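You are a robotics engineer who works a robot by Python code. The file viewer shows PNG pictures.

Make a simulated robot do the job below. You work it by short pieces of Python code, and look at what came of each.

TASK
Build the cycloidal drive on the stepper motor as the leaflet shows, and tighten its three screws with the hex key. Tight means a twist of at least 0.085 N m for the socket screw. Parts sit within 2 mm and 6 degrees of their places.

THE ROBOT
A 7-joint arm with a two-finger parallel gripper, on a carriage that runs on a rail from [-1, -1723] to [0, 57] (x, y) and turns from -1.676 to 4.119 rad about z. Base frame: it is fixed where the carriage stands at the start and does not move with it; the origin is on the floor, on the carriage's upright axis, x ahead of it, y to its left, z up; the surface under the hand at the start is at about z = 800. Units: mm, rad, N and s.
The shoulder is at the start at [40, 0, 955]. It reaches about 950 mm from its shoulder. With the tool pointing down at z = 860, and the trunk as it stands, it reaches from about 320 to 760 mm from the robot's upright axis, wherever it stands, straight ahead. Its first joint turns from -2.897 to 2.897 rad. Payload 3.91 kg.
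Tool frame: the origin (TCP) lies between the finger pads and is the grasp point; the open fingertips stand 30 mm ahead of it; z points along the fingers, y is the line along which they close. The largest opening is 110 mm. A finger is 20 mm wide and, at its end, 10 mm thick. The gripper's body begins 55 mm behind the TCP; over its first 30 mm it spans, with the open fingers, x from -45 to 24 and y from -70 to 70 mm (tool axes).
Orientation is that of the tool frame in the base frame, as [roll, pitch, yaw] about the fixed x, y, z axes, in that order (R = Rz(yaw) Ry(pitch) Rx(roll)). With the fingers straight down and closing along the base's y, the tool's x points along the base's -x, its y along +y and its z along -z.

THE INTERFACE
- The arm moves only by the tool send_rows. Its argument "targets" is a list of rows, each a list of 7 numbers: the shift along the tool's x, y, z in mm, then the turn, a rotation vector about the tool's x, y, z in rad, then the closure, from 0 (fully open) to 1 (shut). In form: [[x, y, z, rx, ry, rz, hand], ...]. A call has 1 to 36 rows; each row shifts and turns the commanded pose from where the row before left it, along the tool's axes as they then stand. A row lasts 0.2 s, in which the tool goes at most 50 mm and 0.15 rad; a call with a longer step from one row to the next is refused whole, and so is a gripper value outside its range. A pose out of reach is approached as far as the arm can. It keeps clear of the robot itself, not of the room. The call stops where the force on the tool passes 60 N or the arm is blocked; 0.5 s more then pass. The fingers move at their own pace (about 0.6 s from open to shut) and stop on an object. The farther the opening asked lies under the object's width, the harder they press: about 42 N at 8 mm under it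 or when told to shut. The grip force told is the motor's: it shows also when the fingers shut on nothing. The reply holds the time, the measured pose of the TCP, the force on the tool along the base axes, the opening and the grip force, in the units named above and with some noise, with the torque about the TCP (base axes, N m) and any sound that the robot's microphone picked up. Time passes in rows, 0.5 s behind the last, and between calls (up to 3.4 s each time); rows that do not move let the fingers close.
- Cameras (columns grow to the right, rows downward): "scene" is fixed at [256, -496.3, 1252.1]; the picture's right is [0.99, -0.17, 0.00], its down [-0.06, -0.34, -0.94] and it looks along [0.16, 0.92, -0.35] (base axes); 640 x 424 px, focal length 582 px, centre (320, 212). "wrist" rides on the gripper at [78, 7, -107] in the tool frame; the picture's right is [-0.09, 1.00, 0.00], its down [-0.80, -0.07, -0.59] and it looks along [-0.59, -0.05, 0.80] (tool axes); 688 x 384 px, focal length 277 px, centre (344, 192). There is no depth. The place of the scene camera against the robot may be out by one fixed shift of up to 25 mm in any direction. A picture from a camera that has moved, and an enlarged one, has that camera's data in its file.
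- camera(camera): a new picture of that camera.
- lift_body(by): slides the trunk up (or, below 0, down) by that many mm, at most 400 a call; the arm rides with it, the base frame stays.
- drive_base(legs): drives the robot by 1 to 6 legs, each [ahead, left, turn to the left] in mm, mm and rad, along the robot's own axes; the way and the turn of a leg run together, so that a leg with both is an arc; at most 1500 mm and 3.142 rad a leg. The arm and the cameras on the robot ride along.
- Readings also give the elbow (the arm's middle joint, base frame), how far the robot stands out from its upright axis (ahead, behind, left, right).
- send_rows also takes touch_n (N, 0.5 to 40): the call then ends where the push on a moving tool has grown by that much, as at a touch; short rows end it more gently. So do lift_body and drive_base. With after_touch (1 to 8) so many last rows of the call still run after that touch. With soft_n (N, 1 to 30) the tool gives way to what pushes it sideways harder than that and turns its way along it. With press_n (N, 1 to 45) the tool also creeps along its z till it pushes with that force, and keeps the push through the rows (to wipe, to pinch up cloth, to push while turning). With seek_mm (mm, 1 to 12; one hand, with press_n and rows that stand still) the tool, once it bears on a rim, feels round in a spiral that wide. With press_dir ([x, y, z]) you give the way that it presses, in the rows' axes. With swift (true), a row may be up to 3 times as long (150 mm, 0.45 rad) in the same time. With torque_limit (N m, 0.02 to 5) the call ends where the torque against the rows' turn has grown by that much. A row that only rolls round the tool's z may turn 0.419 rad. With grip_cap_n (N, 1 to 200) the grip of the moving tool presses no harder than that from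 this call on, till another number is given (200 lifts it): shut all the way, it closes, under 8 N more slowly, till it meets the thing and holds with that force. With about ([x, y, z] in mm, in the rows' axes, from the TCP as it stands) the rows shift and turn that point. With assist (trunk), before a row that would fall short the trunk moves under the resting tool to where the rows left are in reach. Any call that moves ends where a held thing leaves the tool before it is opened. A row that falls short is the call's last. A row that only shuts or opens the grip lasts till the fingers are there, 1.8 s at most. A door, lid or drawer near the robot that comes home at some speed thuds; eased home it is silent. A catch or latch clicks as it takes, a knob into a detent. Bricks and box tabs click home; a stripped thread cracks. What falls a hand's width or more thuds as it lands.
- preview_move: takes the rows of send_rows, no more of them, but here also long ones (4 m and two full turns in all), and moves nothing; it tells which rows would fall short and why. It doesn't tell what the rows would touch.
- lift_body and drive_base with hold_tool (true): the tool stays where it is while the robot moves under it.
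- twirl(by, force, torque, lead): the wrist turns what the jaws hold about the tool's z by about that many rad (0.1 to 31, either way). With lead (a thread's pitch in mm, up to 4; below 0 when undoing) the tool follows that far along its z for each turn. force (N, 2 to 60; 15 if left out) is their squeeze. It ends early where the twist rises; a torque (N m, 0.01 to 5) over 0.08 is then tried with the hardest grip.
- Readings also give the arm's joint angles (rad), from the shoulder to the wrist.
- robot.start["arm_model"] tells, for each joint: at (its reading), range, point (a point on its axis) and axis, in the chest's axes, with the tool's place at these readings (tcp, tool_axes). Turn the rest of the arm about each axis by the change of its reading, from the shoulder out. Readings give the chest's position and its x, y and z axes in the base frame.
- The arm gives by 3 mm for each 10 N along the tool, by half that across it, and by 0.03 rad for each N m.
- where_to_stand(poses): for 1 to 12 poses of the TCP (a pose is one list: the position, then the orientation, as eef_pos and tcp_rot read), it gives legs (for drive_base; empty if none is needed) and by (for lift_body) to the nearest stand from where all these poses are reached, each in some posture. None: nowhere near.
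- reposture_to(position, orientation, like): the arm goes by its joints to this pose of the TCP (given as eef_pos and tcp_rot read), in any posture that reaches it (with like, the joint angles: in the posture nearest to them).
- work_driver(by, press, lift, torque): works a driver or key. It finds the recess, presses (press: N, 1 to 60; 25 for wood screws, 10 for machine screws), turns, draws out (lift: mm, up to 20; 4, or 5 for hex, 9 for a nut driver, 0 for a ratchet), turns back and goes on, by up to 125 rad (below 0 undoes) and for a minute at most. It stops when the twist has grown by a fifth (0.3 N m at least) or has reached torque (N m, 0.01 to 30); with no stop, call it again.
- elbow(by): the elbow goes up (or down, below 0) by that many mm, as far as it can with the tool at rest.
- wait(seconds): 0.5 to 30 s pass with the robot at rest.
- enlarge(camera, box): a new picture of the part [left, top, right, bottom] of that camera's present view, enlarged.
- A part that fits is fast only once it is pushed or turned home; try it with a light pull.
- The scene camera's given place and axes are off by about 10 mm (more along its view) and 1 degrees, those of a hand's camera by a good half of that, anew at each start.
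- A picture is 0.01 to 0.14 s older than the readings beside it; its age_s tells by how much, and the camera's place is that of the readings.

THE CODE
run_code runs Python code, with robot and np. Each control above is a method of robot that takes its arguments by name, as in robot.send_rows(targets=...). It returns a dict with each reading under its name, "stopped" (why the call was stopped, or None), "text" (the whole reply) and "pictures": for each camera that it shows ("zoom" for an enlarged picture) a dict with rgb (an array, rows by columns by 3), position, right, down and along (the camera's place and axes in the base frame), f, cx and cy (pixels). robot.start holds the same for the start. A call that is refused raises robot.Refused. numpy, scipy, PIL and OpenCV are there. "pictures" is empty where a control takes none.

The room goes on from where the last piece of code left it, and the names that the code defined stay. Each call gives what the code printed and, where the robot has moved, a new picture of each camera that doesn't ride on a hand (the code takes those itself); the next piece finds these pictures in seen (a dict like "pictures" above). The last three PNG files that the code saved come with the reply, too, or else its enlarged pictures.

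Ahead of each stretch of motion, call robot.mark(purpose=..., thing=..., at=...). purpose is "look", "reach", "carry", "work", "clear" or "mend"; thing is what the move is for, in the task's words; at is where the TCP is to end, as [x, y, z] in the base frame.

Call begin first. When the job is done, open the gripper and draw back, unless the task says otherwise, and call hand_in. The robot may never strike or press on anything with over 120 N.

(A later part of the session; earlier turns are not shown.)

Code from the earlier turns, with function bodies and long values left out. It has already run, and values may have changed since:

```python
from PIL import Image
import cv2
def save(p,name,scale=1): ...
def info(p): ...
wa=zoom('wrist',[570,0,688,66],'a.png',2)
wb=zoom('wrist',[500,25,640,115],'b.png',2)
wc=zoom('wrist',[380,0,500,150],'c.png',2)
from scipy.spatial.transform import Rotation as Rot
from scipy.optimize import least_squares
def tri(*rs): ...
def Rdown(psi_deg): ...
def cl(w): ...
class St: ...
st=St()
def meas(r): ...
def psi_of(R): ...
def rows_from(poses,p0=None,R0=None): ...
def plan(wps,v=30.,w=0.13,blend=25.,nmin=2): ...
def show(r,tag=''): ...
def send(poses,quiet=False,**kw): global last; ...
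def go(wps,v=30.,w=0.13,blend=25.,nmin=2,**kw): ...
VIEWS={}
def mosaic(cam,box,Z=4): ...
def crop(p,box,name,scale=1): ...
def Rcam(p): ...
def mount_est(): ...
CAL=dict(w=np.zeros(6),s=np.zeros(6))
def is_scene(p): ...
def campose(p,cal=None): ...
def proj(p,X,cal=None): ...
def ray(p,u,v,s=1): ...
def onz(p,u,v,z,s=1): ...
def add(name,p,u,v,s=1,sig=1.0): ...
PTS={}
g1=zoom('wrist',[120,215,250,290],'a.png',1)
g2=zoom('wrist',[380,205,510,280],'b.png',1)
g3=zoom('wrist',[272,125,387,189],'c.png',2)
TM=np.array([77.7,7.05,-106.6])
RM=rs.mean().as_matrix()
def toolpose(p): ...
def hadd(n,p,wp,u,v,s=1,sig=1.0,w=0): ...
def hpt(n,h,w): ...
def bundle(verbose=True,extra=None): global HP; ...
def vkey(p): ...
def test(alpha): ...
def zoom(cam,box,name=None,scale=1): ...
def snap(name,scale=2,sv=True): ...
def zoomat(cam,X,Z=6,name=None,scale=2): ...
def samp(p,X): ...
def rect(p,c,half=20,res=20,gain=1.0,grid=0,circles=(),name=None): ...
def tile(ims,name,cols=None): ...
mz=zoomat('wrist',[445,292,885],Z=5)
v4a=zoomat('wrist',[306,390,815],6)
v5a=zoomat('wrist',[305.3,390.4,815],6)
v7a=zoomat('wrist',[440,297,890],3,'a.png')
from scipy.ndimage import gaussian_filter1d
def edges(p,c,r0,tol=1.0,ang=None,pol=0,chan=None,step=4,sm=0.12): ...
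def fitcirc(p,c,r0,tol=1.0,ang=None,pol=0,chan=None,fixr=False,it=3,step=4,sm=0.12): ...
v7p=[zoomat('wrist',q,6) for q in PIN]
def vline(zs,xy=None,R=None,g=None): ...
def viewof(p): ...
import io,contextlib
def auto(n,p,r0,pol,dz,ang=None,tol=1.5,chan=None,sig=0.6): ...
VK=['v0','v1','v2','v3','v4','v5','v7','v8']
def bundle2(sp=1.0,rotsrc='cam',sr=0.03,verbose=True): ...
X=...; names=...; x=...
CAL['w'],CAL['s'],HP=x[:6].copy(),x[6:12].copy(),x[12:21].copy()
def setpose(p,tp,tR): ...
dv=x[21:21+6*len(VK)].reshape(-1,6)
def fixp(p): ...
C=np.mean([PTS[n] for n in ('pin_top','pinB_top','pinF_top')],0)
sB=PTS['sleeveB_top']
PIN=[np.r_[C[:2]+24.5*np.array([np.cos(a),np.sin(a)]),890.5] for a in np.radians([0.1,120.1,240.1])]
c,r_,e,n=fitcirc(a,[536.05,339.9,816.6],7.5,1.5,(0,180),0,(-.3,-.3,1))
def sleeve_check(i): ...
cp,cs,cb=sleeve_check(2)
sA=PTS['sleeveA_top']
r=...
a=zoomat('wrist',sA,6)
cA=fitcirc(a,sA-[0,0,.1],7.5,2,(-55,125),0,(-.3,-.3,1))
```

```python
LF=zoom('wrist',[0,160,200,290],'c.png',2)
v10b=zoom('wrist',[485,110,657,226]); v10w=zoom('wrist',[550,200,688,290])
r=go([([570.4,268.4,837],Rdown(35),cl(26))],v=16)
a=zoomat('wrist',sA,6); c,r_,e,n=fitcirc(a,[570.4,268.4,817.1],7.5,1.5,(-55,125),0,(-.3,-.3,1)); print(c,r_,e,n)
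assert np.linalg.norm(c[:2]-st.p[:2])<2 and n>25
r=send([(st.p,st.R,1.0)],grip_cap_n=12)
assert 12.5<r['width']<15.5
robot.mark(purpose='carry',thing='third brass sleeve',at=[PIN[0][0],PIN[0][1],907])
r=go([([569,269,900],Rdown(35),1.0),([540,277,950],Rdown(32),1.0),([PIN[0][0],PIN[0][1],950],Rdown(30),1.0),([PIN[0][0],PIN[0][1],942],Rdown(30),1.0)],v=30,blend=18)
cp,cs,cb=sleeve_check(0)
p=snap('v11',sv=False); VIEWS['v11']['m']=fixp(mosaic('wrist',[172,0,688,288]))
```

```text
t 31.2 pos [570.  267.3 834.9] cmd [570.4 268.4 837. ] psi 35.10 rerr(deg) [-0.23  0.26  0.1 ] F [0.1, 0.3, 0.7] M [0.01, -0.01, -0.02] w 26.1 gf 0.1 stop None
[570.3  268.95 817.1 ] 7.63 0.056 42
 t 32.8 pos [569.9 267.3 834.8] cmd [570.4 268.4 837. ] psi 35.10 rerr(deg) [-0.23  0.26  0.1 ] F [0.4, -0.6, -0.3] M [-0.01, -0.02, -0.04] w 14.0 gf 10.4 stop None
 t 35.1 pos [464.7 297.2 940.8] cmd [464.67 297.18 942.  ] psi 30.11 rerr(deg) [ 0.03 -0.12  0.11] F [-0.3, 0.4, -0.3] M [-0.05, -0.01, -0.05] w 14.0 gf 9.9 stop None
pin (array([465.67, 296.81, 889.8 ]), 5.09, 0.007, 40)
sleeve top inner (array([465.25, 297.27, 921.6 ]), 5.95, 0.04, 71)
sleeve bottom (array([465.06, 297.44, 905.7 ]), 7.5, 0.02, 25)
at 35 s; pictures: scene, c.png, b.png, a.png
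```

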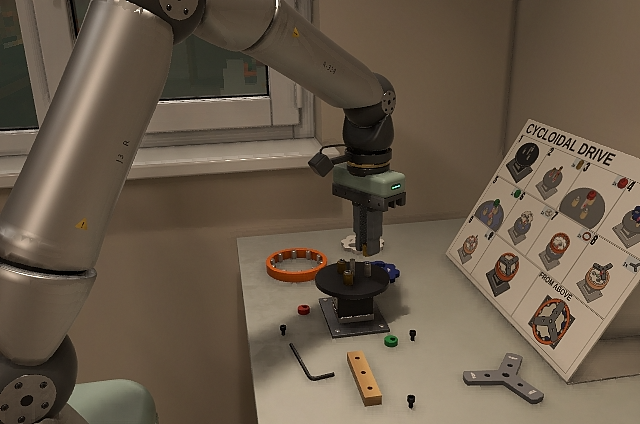

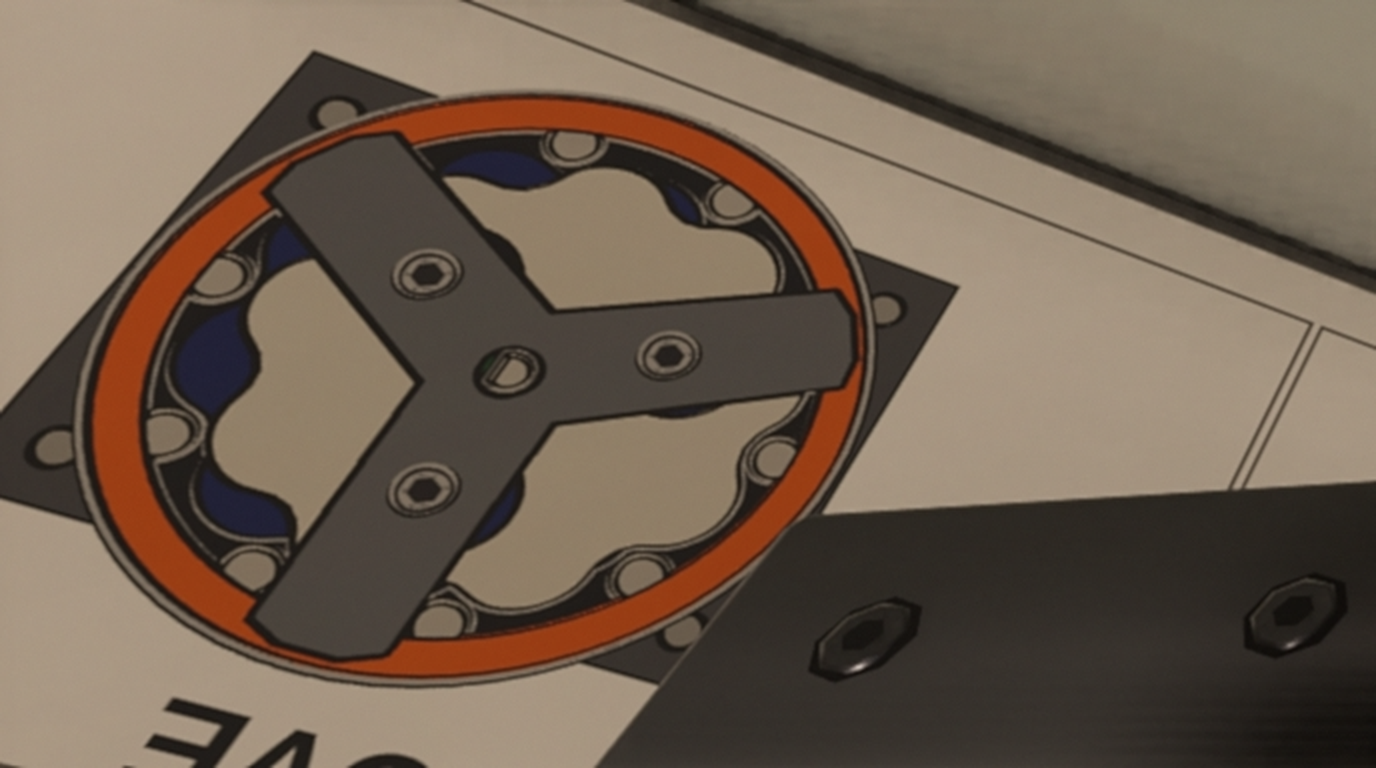

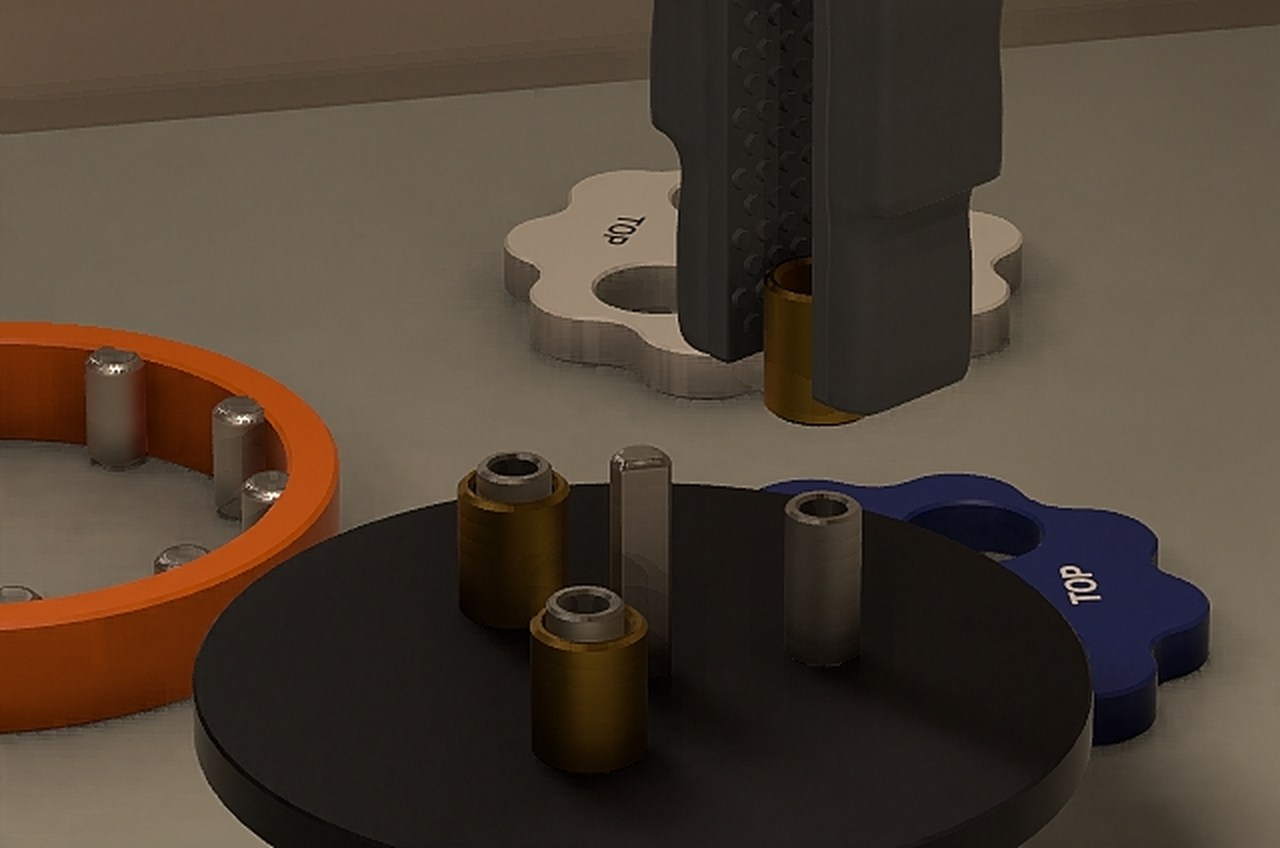

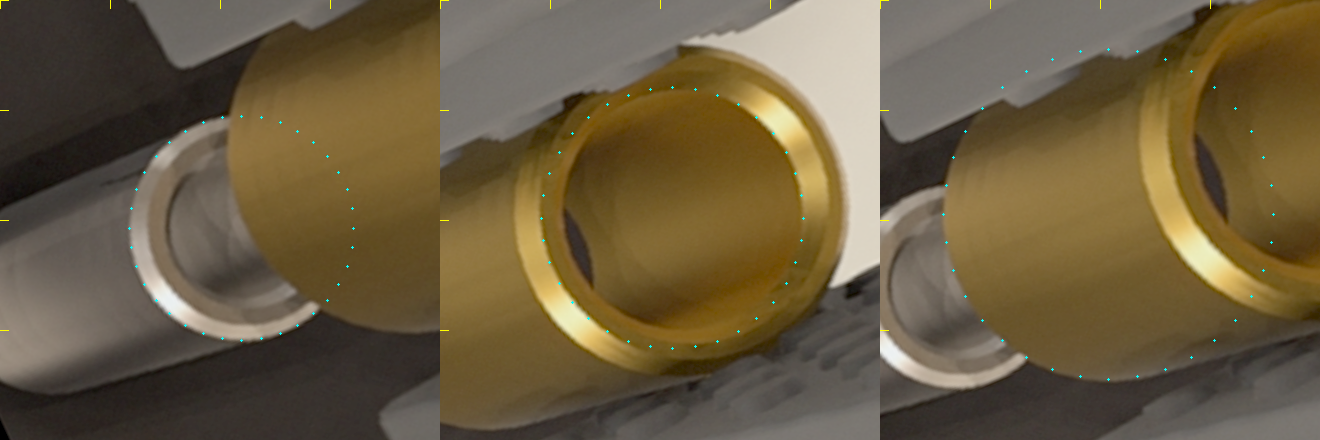

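```python
shz=zoomat('wrist',[440.2,297.1,895],6)
r=send(vline([938,933,929.5,927.5,925.5,923,919,915,911,908.5,907.2,906.6],xy=st.p[:2]+[0.45,-0.55]),touch_n=6)
h=zoomat('scene',st.p+[0,0,50],3.5)
im=h['rgb'].copy(); im=cv2.resize(im,None,fx=2,fy=2,interpolation=cv2.INTER_CUBIC)
def box_overlay(im,p,lo,hi,s=2,col=(0,255,255)):
    import itertools
    V=np.array(list(itertools.product(*zip(lo,hi))),float); U=proj(p,st.p+V@st.R.T)*s
    for i in range(8):
        for j in range(i):
            if (V[i]!=V[j]).sum()==1: cv2.line(im,tuple(np.round(U[i]).astype(int).tolist()),tuple(np.round(U[j]).astype(int).tolist()),col,1)
box_overlay(im,h,(-45,-70,-85),(24,70,-55)); Image.fromarray(im).save('b.png')
tile([rect(q,[440.2,297.15,898.5],7,30,1.3,grid=1,circles=[(440.2,297.15,4)]) for q in (wa,mz,v7a,shz)],'a.png',2)
```

```text
t 37.6 pos [464.9 296.3 906.1] cmd [465.12 296.63 906.6 ] psi 30.11 rerr(deg) [-0.03 -0.02  0.11] F [-0.6, -0.5, -0.8] M [0.01, 0.01, 0.02] w 14.0 gf 10.8 stop None
at 38 s; pictures: scene, b.png, a.png
```

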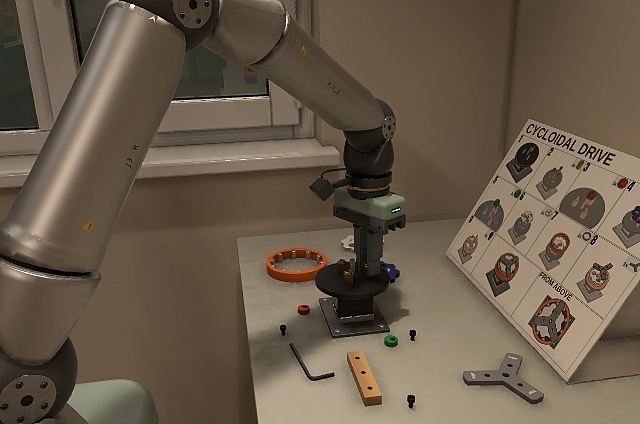

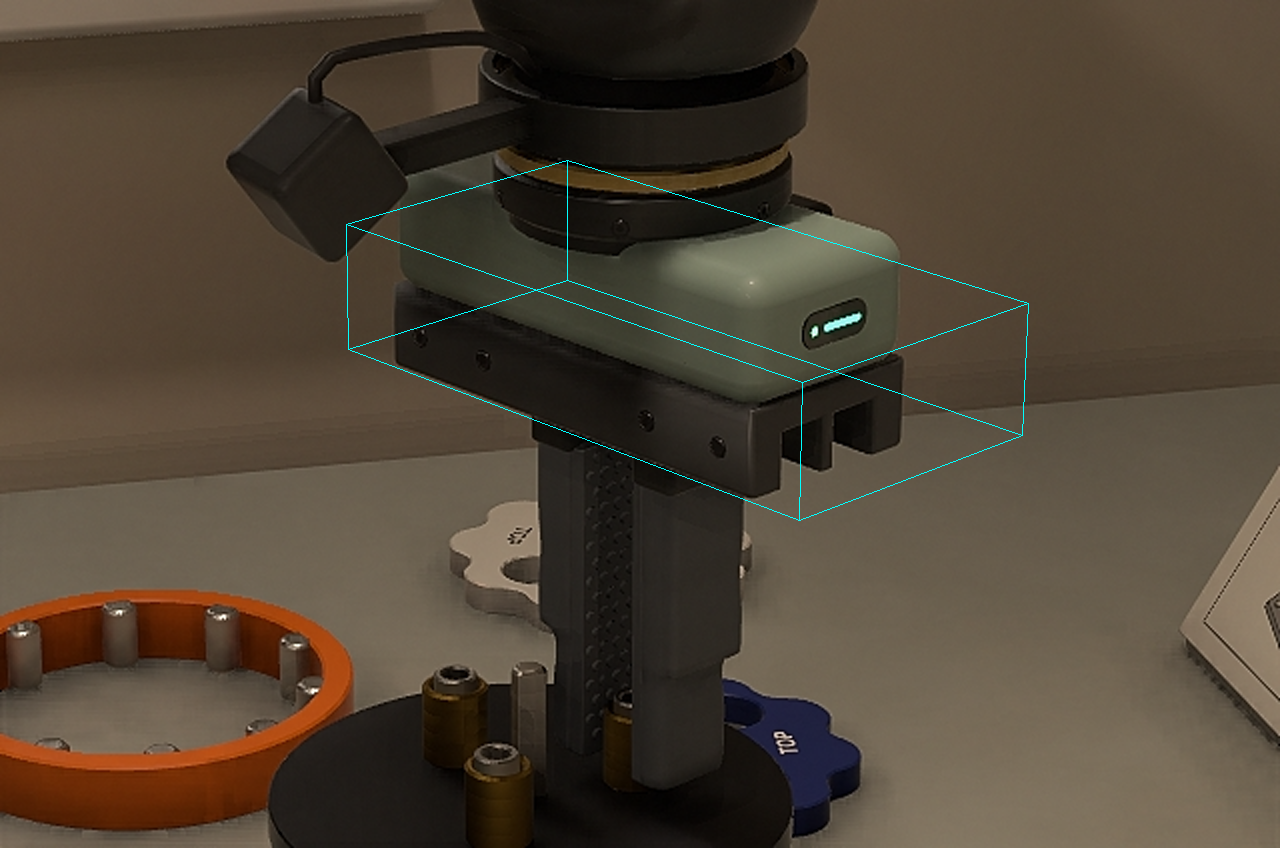

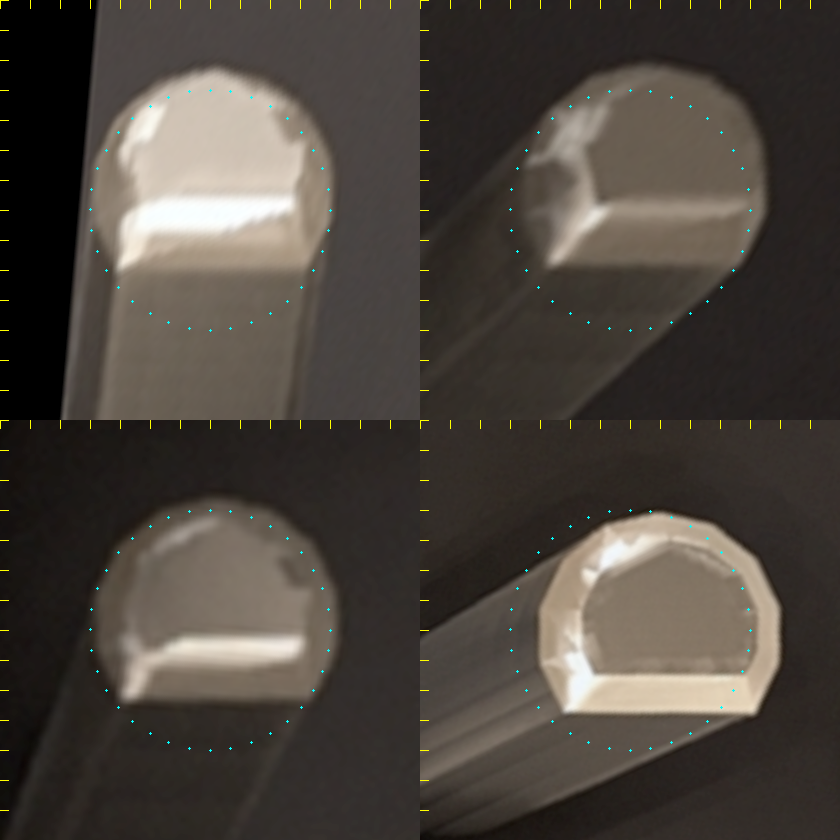

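```python
def fitline(p,a,b,z,tol=0.6,pol=0,chan=None,n=30):
    a=np.array(a,float);b=np.array(b,float); 
    for it in range(2):
        d=(b-a)/np.linalg.norm(b-a); nrm=np.array([-d[1],d[0]]); t=np.linspace(0,1,n); rr=np.arange(-tol-.5,tol+.5,0.02)
        P=a+t[:,None,None]*(b-a)+rr[None,:,None]*nrm; X=np.concatenate([P,np.full(P.shape[:2]+(1,),z)],-1); uv=proj(p,X)
        im=cv2.remap(p['rgb'].astype(np.float32),(uv[...,0]-0.5).astype(np.float32),(uv[...,1]-0.5).astype(np.float32),cv2.INTER_CUBIC)
        I=im.mean(2) if chan is None else im@np.array(chan,float)
        g=gaussian_filter1d(I,6,axis=1,order=1); g=np.abs(g) if pol==0 else g*pol; g[:,:25]=0; g[:,-25:]=0
        o=rr[g.argmax(1)]; x=least_squares(lambda x:x[0]+x[1]*t-o,[np.median(o),0],loss='cauchy',f_scale=0.05).x
        e=np.median(np.abs(x[0]+x[1]*t-o)); a,b=a+nrm*x[0],b+nrm*(x[0]+x[1]); tol=min(tol,0.4)
    return a,b,round(float(np.degrees(np.arctan2(*(b-a)[::-1]))),2),round(float(e),3)
rc=PTS['red_top']; ims=[]
for k in ('v4','v5'):
    m=VIEWS[k]['m']; c=fitcirc(m,rc-[0,0,.5],10,1,(-70,95),0,(1,-1,0)); print(k,c)
    ims.append(rect(m,[c[0][0],c[0][1],808],12,28,1.3,grid=1,circles=[(*c[0][:2],10),(c[0][0]+3*np.cos(.82),c[0][1]+3*np.sin(.82),4.3)]))
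tile(ims,'a.png')
```

```text
v4 (array([364.4 , 325.53, 807.77]), 9.98, 0.013, 42)
v5 (array([364.37, 325.55, 807.77]), 9.98, 0.01, 42)
at 38 s; pictures: a.png
```

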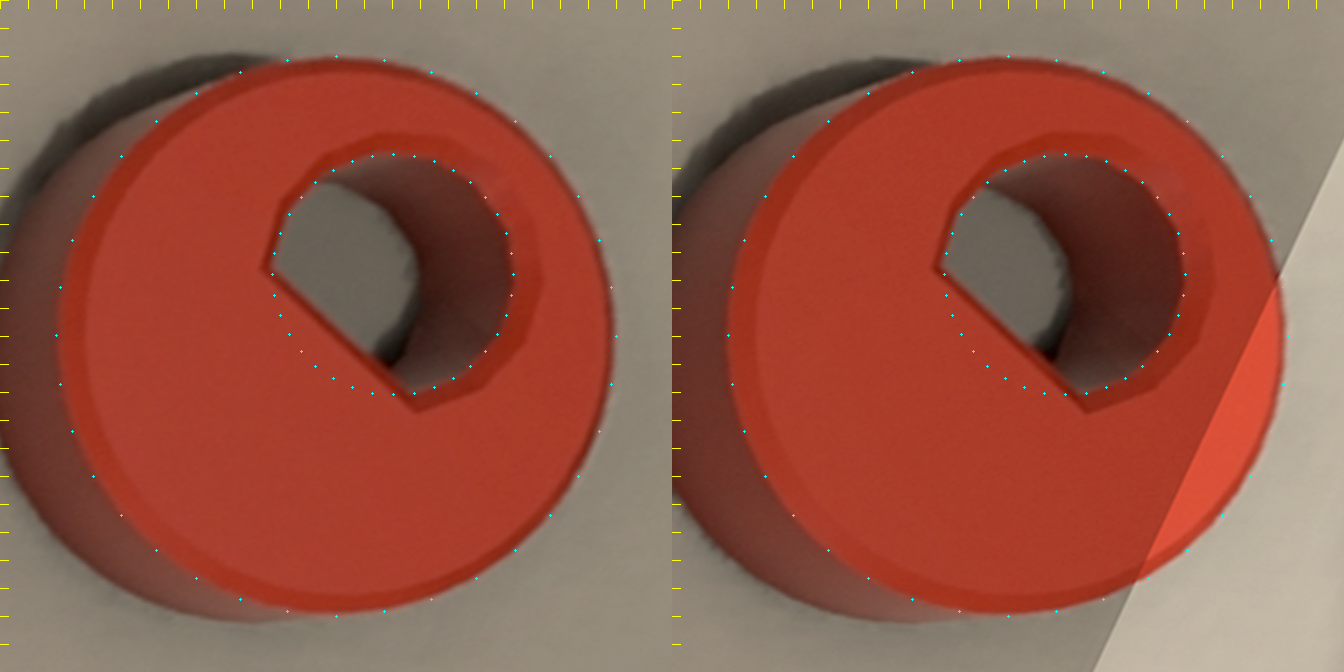

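```python
def uv2(deg): return np.array([np.cos(np.radians(deg)),np.sin(np.radians(deg))])
robot.mark(purpose='clear',thing='third brass sleeve',at=[465,296.6,945])
send([(st.p,st.R,cl(24))],quiet=True)
rc=np.array([364.4,325.55]); psr=17.3; gp=rc-5.5*uv2(psr)
robot.mark(purpose='reach',thing='red cam',at=[gp[0],gp[1],831.7])
r=go([([st.p[0],st.p[1],952],Rdown(30),cl(25)),([gp[0],gp[1],950],Rdown(psr),cl(28)),([gp[0],gp[1],858],Rdown(psr),cl(28))],v=30,blend=20)
p=snap('v12'); a=zoomat('wrist',[*rc,808],6); s=zoomat('scene',[400,310,850],4,'b.png')
c=fitcirc(a,[*rc,807.6],10,2,(psr-80,psr+80),0,(1,-1,0)); print(c)
rect(a,[*rc,808],14,20,1.4,grid=1,name='a.png',circles=[(*c[0][:2],c[1])]);
```

```text
t 40.5 pos [360.3 324.7 856.5] cmd [359.15 323.91 858.  ] psi 17.17 rerr(deg) [-0.31 -0.09 -0.13] F [0.1, 0.2, -0.4] M [-0.01, 0.01, -0.03] w 28.3 gf 0.1 stop None
(array([366.02, 325.64, 807.6 ]), 10.15, 0.039, 40)
at 41 s; pictures: scene, w.png, b.png, a.png
```

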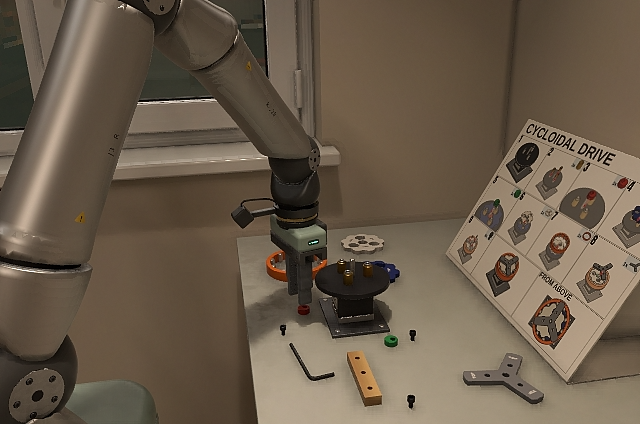

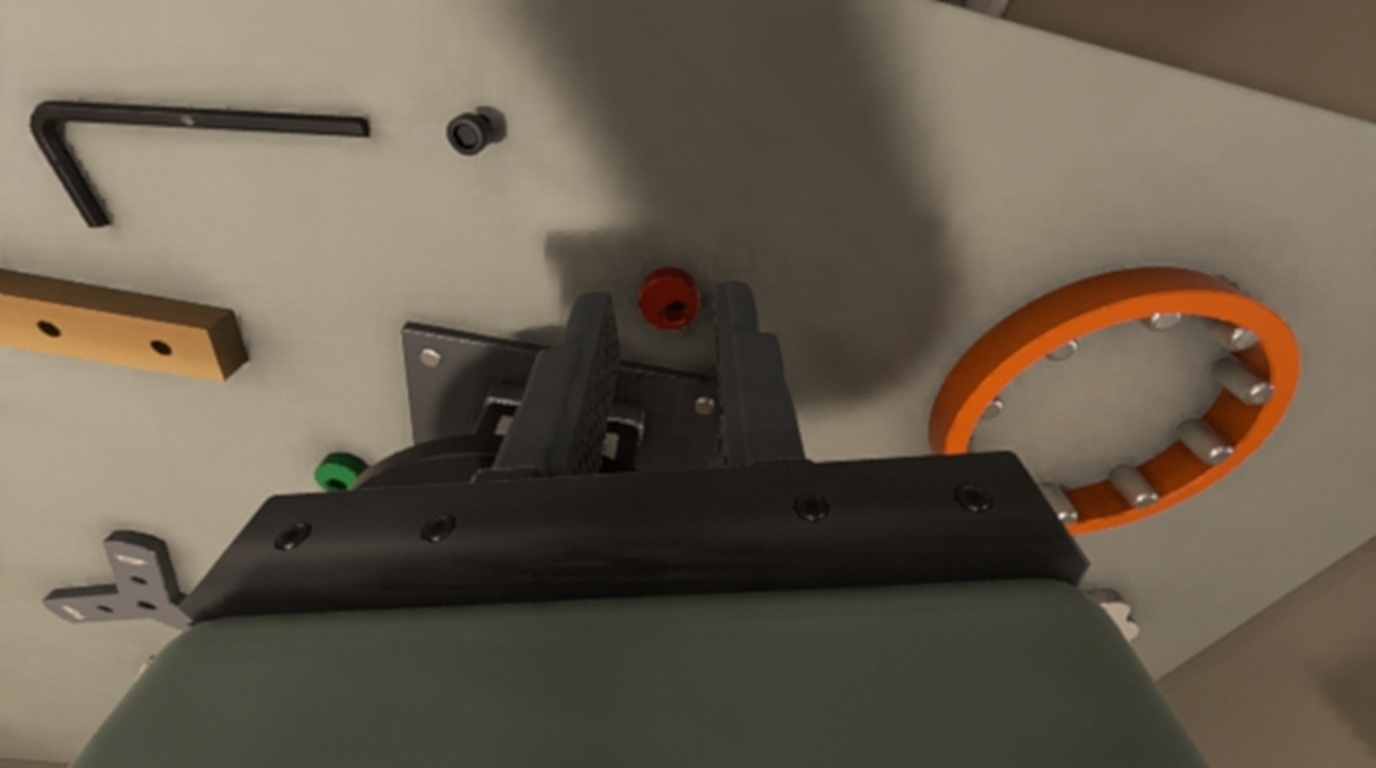

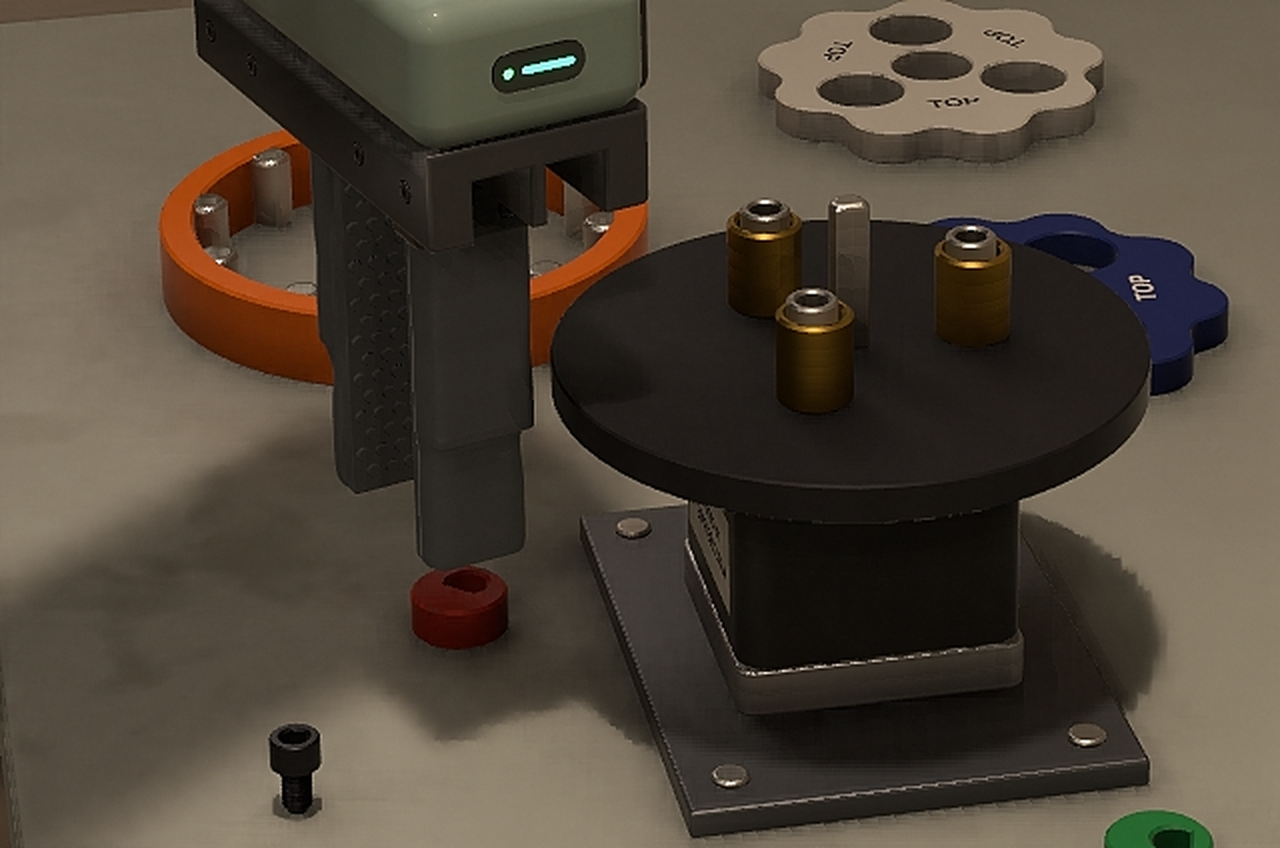

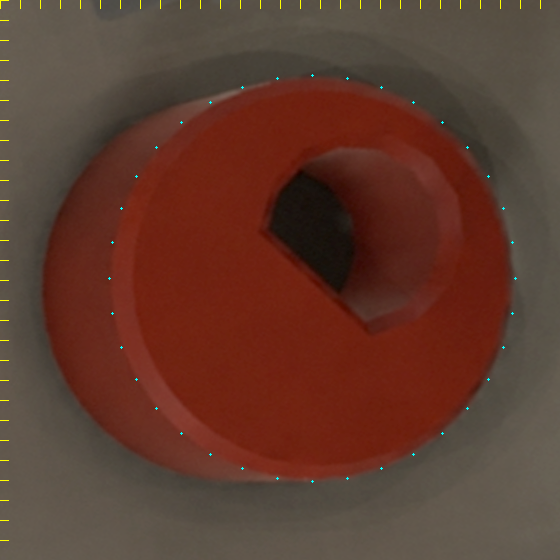

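```python
m=VIEWS['v12']['m']=fixp(mosaic('wrist',[0,0,688,288]))
def register(p,items,sp=1.5,sr=0.15):
    """items: (true point, measured point on the same plane). returns hand offset (true - assumed)."""
    o,_=campose(p); Xs=np.array([i[0] for i in items]); D=np.array([i[1]-o for i in items]); D/=np.linalg.norm(D,axis=1)[:,None]
    def f(x):
        Rr=Rot.from_rotvec(x[3:]).as_matrix(); oo=st.p+x[:3]+Rr@(o-st.p)
        return np.r_[(np.cross(Xs-oo,D@Rr.T)/0.15).ravel(),x[:3]/sp,x[3:]/np.radians(sr)]
    sol=least_squares(f,np.zeros(6)); print('hand offset',sol.x[:3],'rot',np.degrees(sol.x[3:]),'res',np.round(np.linalg.norm(sol.fun[:-6].reshape(-1,3),axis=1)*0.15,2)); return sol.x
it=[]
for n,r0,dz,pol in [('bolt2',3.5,0.3,-1),('blk1',3.3,0,1),('blk2',3.3,0,1)]:
    c_=fitcirc(m,PTS[n]-[0,0,dz]+[1.5,0,0],r0,1.5,None,pol); print(n,c_[0]-PTS[n],c_[1:]); it.append((PTS[n]-[0,0,dz],c_[0]))
it.append((np.r_[rc,807.6],c[0]))
x=register(m,it)
im=cv2.resize(s['rgb'],None,fx=2,fy=2,interpolation=cv2.INTER_CUBIC)
def hand_overlay(im,p,w,sc=2,pos=None):
    pos=st.p if pos is None else pos
    for n in ('s1','s2','s3','s4','tL','tR','tLr'):
        u=proj(p,pos+st.R@hpt(n,HP,w))*sc; cv2.drawMarker(im,(int(round(u[0]-.5)),int(round(u[1]-.5))),(0,255,255),cv2.MARKER_CROSS,7,1)
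s2=zoomat('scene',st.p+[0,0,20],5); im=cv2.resize(s2['rgb'],None,fx=2,fy=2,interpolation=cv2.INTER_CUBIC); hand_overlay(im,s2,28.3); Image.fromarray((255*(im/255.)**0.7).astype(np.uint8)).save('b.png')
print(toolpose(dict(p,position=p['raw']))[0])
```

```text
bolt2 [ 1.85 -0.2  -0.3 ] (3.23, 0.034, 84)
blk1 [ 1.5  -0.55  0.  ] (3.32, 0.027, 90)
blk2 [ 1.54 -0.42  0.  ] (3.33, 0.032, 90)
hand offset [-1.26  0.   -0.67] rot [-0.07  0.03  0.04] res [0.13 0.14 0.08 0.03]
[357.64 324.02 857.62]
at 41 s; pictures: b.png
```

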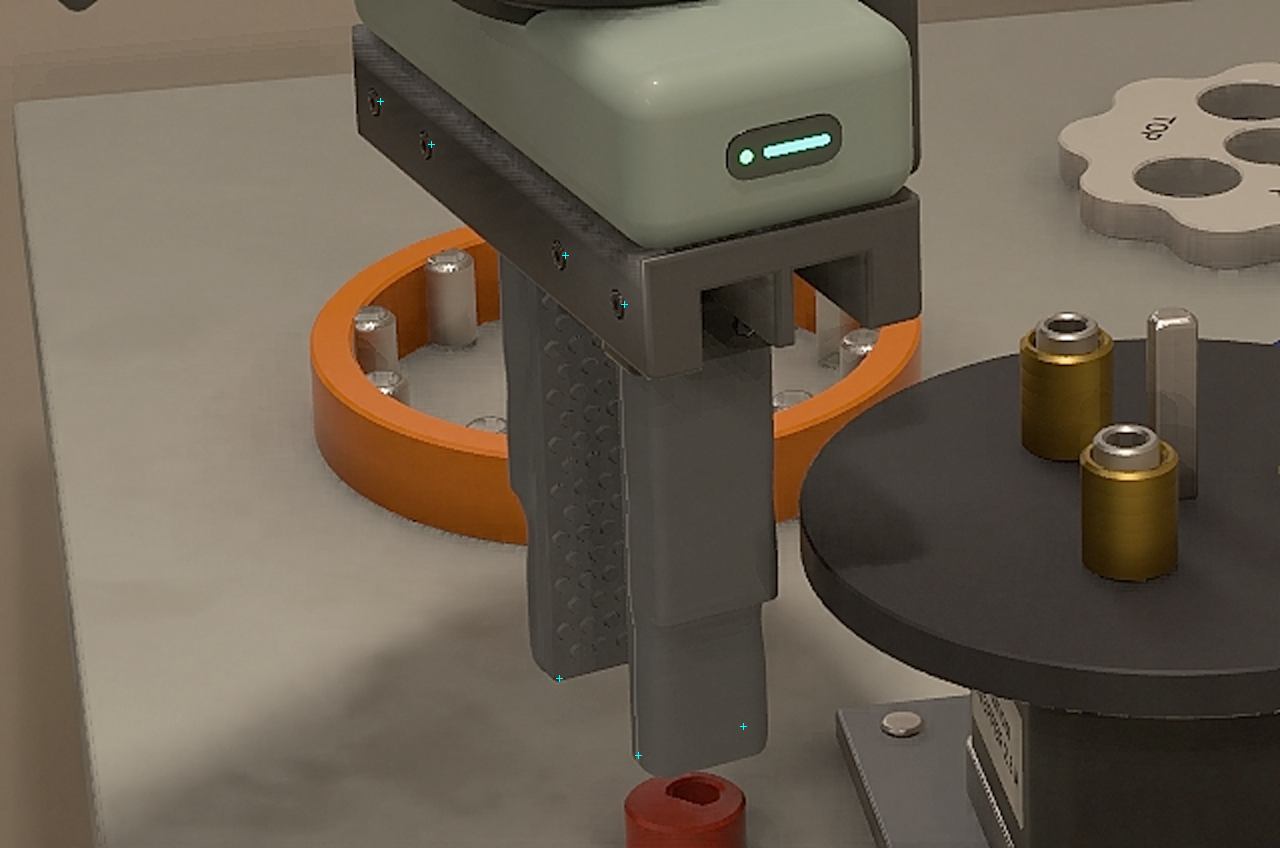

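```python
r=go([([gp[0]+1.25,gp[1]+0.05,832.3],Rdown(psr),cl(27))],v=12,touch_n=6)
a=zoomat('wrist',[*rc,808],6); c=fitcirc(a,[rc[0]+1.3,rc[1],807.6+.5],10,2,(psr-70,psr+70),0,(1,-1,0)); print(c, 'in tool',(c[0]-st.p)@st.R)
assert not r['stopped'] and abs(((c[0]-st.p)@st.R)[0]+5.5)<1.2
r=send([(st.p,st.R,1.0)],grip_cap_n=15)
a=zoomat('wrist',[*rc,808],6); c=fitcirc(a,[rc[0]+1.3,rc[1],807.6+.5],10,2,(psr-50,psr+50),0,(1,-1,0),fixr=True); print(c, 'in tool',(c[0]-st.p)@st.R)
rect(a,c[0]+[0,0,.5],14,24,1.6,grid=1,name='a.png',circles=[(*c[0][:2],10),(*(c[0][:2]+3*uv2(47.3)),5)]);
```

```text
t 42.6 pos [360.3 325.3 832.3] cmd [360.4  323.96 832.3 ] psi 17.22 rerr(deg) [ 0.03 -0.17 -0.08] F [0.0, 0.9, 0.1] M [0.0, 0.0, -0.01] w 31.1 gf 0.0 stop None
(array([365.87, 325.56, 808.1 ]), 9.83, 0.025, 35) in tool [-5.69 -0.1  24.2 ]
 t 43.9 pos [360.3 325.3 832.3] cmd [360.4  323.96 832.3 ] psi 17.22 rerr(deg) [ 0.03 -0.17 -0.08] F [0.9, 0.4, 0.0] M [-0.01, 0.0, 0.01] w 19.0 gf 12.3 stop None
(array([365.67, 325.66, 808.1 ]), 10.0, 0.039, 24) in tool [-5.54  0.06 24.2 ]
at 44 s; pictures: scene, a.png
```

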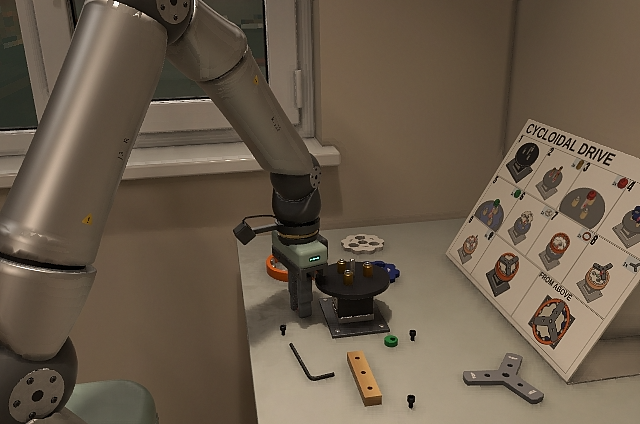

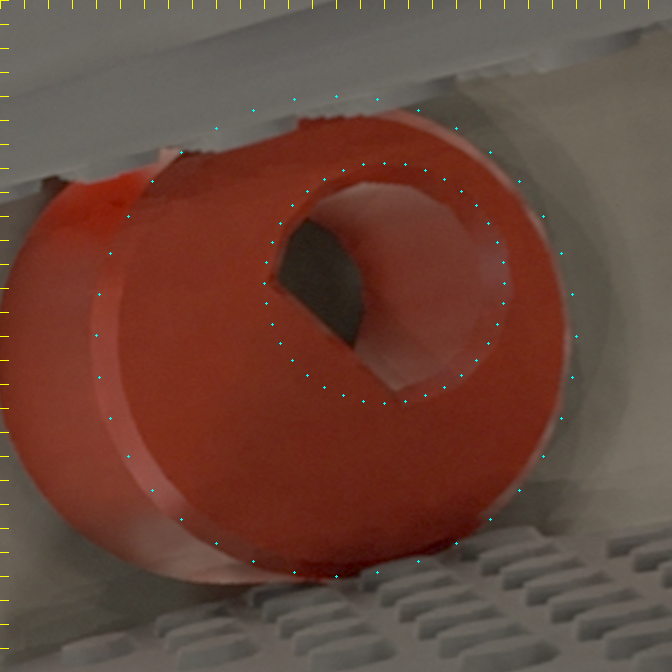

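```python
tg=C[:2]+np.array([0,-3.])-5.55*uv2(60)
robot.mark(purpose='carry',thing='red cam',at=[tg[0],tg[1],902])
r=go([([st.p[0]-1,st.p[1],925],Rdown(psr),1.0),([385,313,955],Rdown(38),1.0),([tg[0],tg[1],953],Rdown(60),1.0),([tg[0],tg[1],945],Rdown(60),1.0)],v=28,w=0.13,blend=14)
q=zoomat('wrist',[440,297,905],4,'c.png'); q6=zoomat('wrist',[440,294,912],6); s=zoomat('scene',[440,297,905],6,'b.png')
it=[]
for i in (0,1,2):
    z=zoomat('wrist',PIN[i],6); c_=fitcirc(z,PIN[i]-[0,0,.7],3.2,1.5,None,1); print(i,c_[0]-PIN[i],c_[1:]); it.append((PIN[i]-[0,0,.7],c_[0]))
zt=st.p[2]-23.7
c=fitcirc(q6,[440.2,294.15,zt-.5],10,1.5,(60-50,60+50),0,(1,-1,0),fixr=True); print(c)
tile([rect(q6,[440.2,297.15,zt],14,22,1.6,grid=1,circles=[(*c[0][:2],10),(440.2,297.15,5)]),rect(q6,[440.2,297.15,899.3],14,22,1.6,grid=1,circles=[(440.2,297.15,4)])],'a.png')
```

```text
t 46.6 pos [436.6 288.9 944.1] cmd [437.39 289.33 945.  ] psi 59.91 rerr(deg) [-0.15 -0.15 -0.09] F [-0.6, 0.6, 0.0] M [0.01, 0.0, -0.01] w 19.0 gf 11.6 stop None
0 [ 0.32  0.14 -0.7 ] (3.08, 0.109, 39)
1 [ 0.34  0.54 -0.7 ] (3.12, 0.052, 60)
2 [ 0.41  0.27 -0.7 ] (3.19, 0.006, 90)
(array([440.3 , 294.16, 920.8 ]), 10.0, 0.006, 24)
at 47 s; pictures: scene, c.png, b.png, a.png
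```

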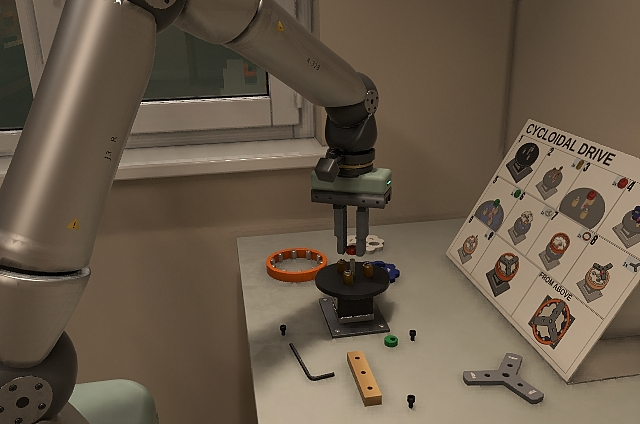

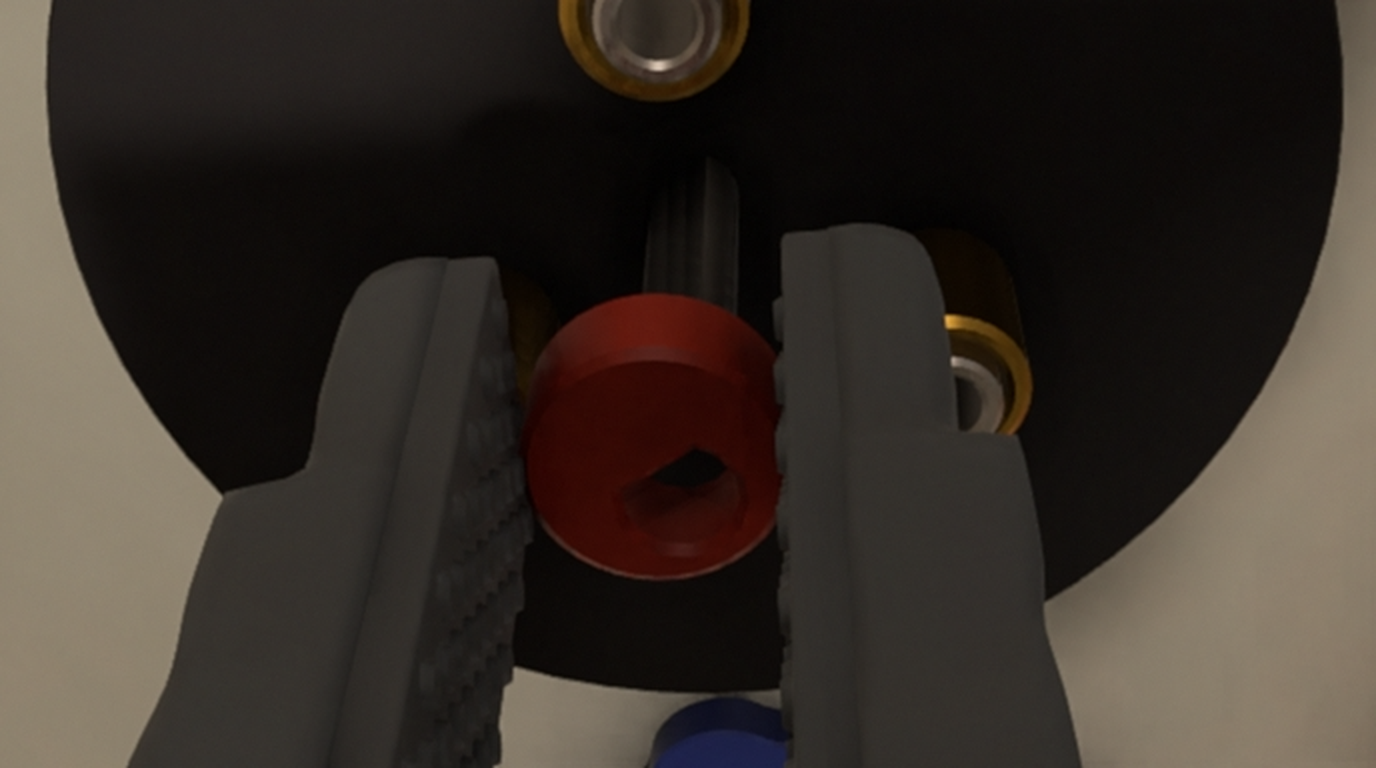

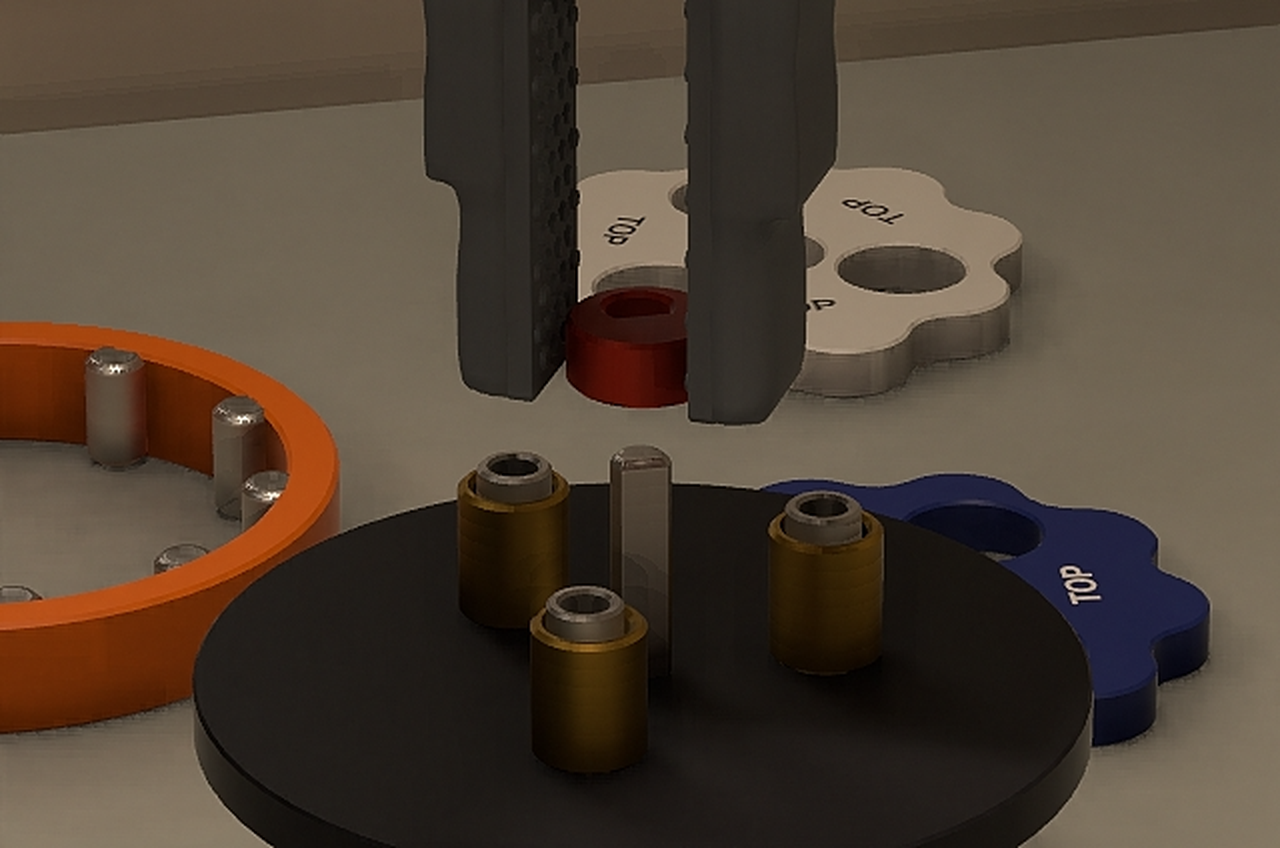

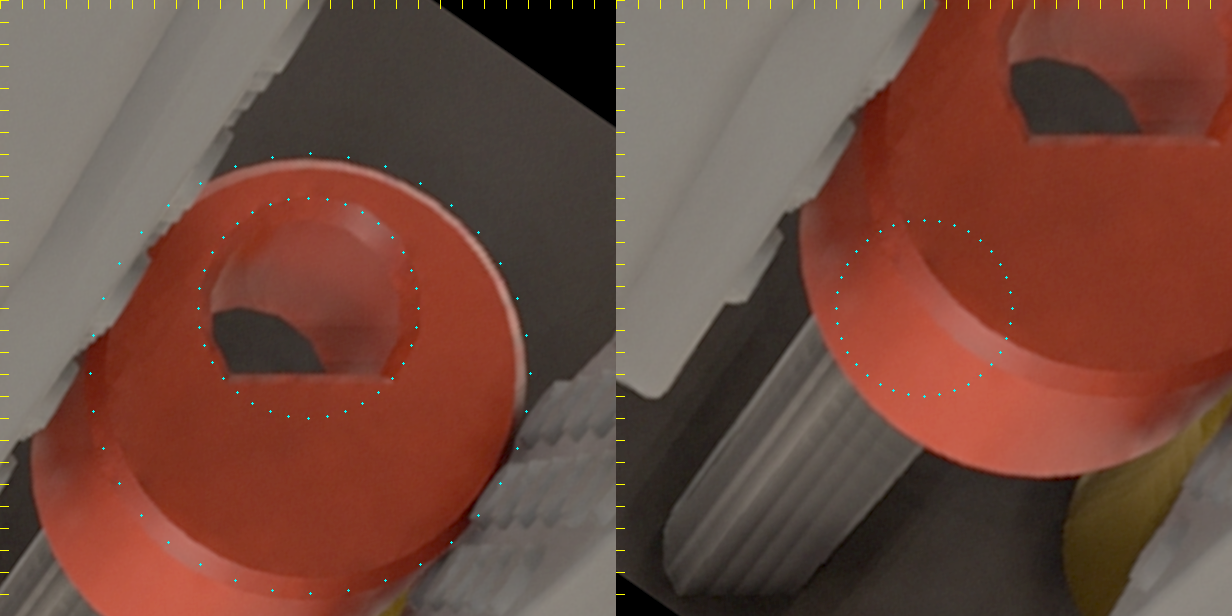

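```python
r=send(vline([941,937,934,932,930,928,925,921,917,913,909,905.5,903.5,902.3,901.6],xy=st.p[:2]+[0.25,0.3]),touch_n=6)
q=zoomat('wrist',[440,297,880],4,'c.png'); s=zoomat('scene',[440,297,890],6,'b.png')
```

```text
t 49.8 pos [438.1 290.6 901.3] cmd [437.64 289.63 901.6 ] psi 59.79 rerr(deg) [-0.13 -0.23 -0.21] F [0.0, -0.6, 2.4] M [0.07, 0.04, 0.03] w 19.0 gf 12.8 stop None
at 50 s; pictures: scene, c.png, b.png
```

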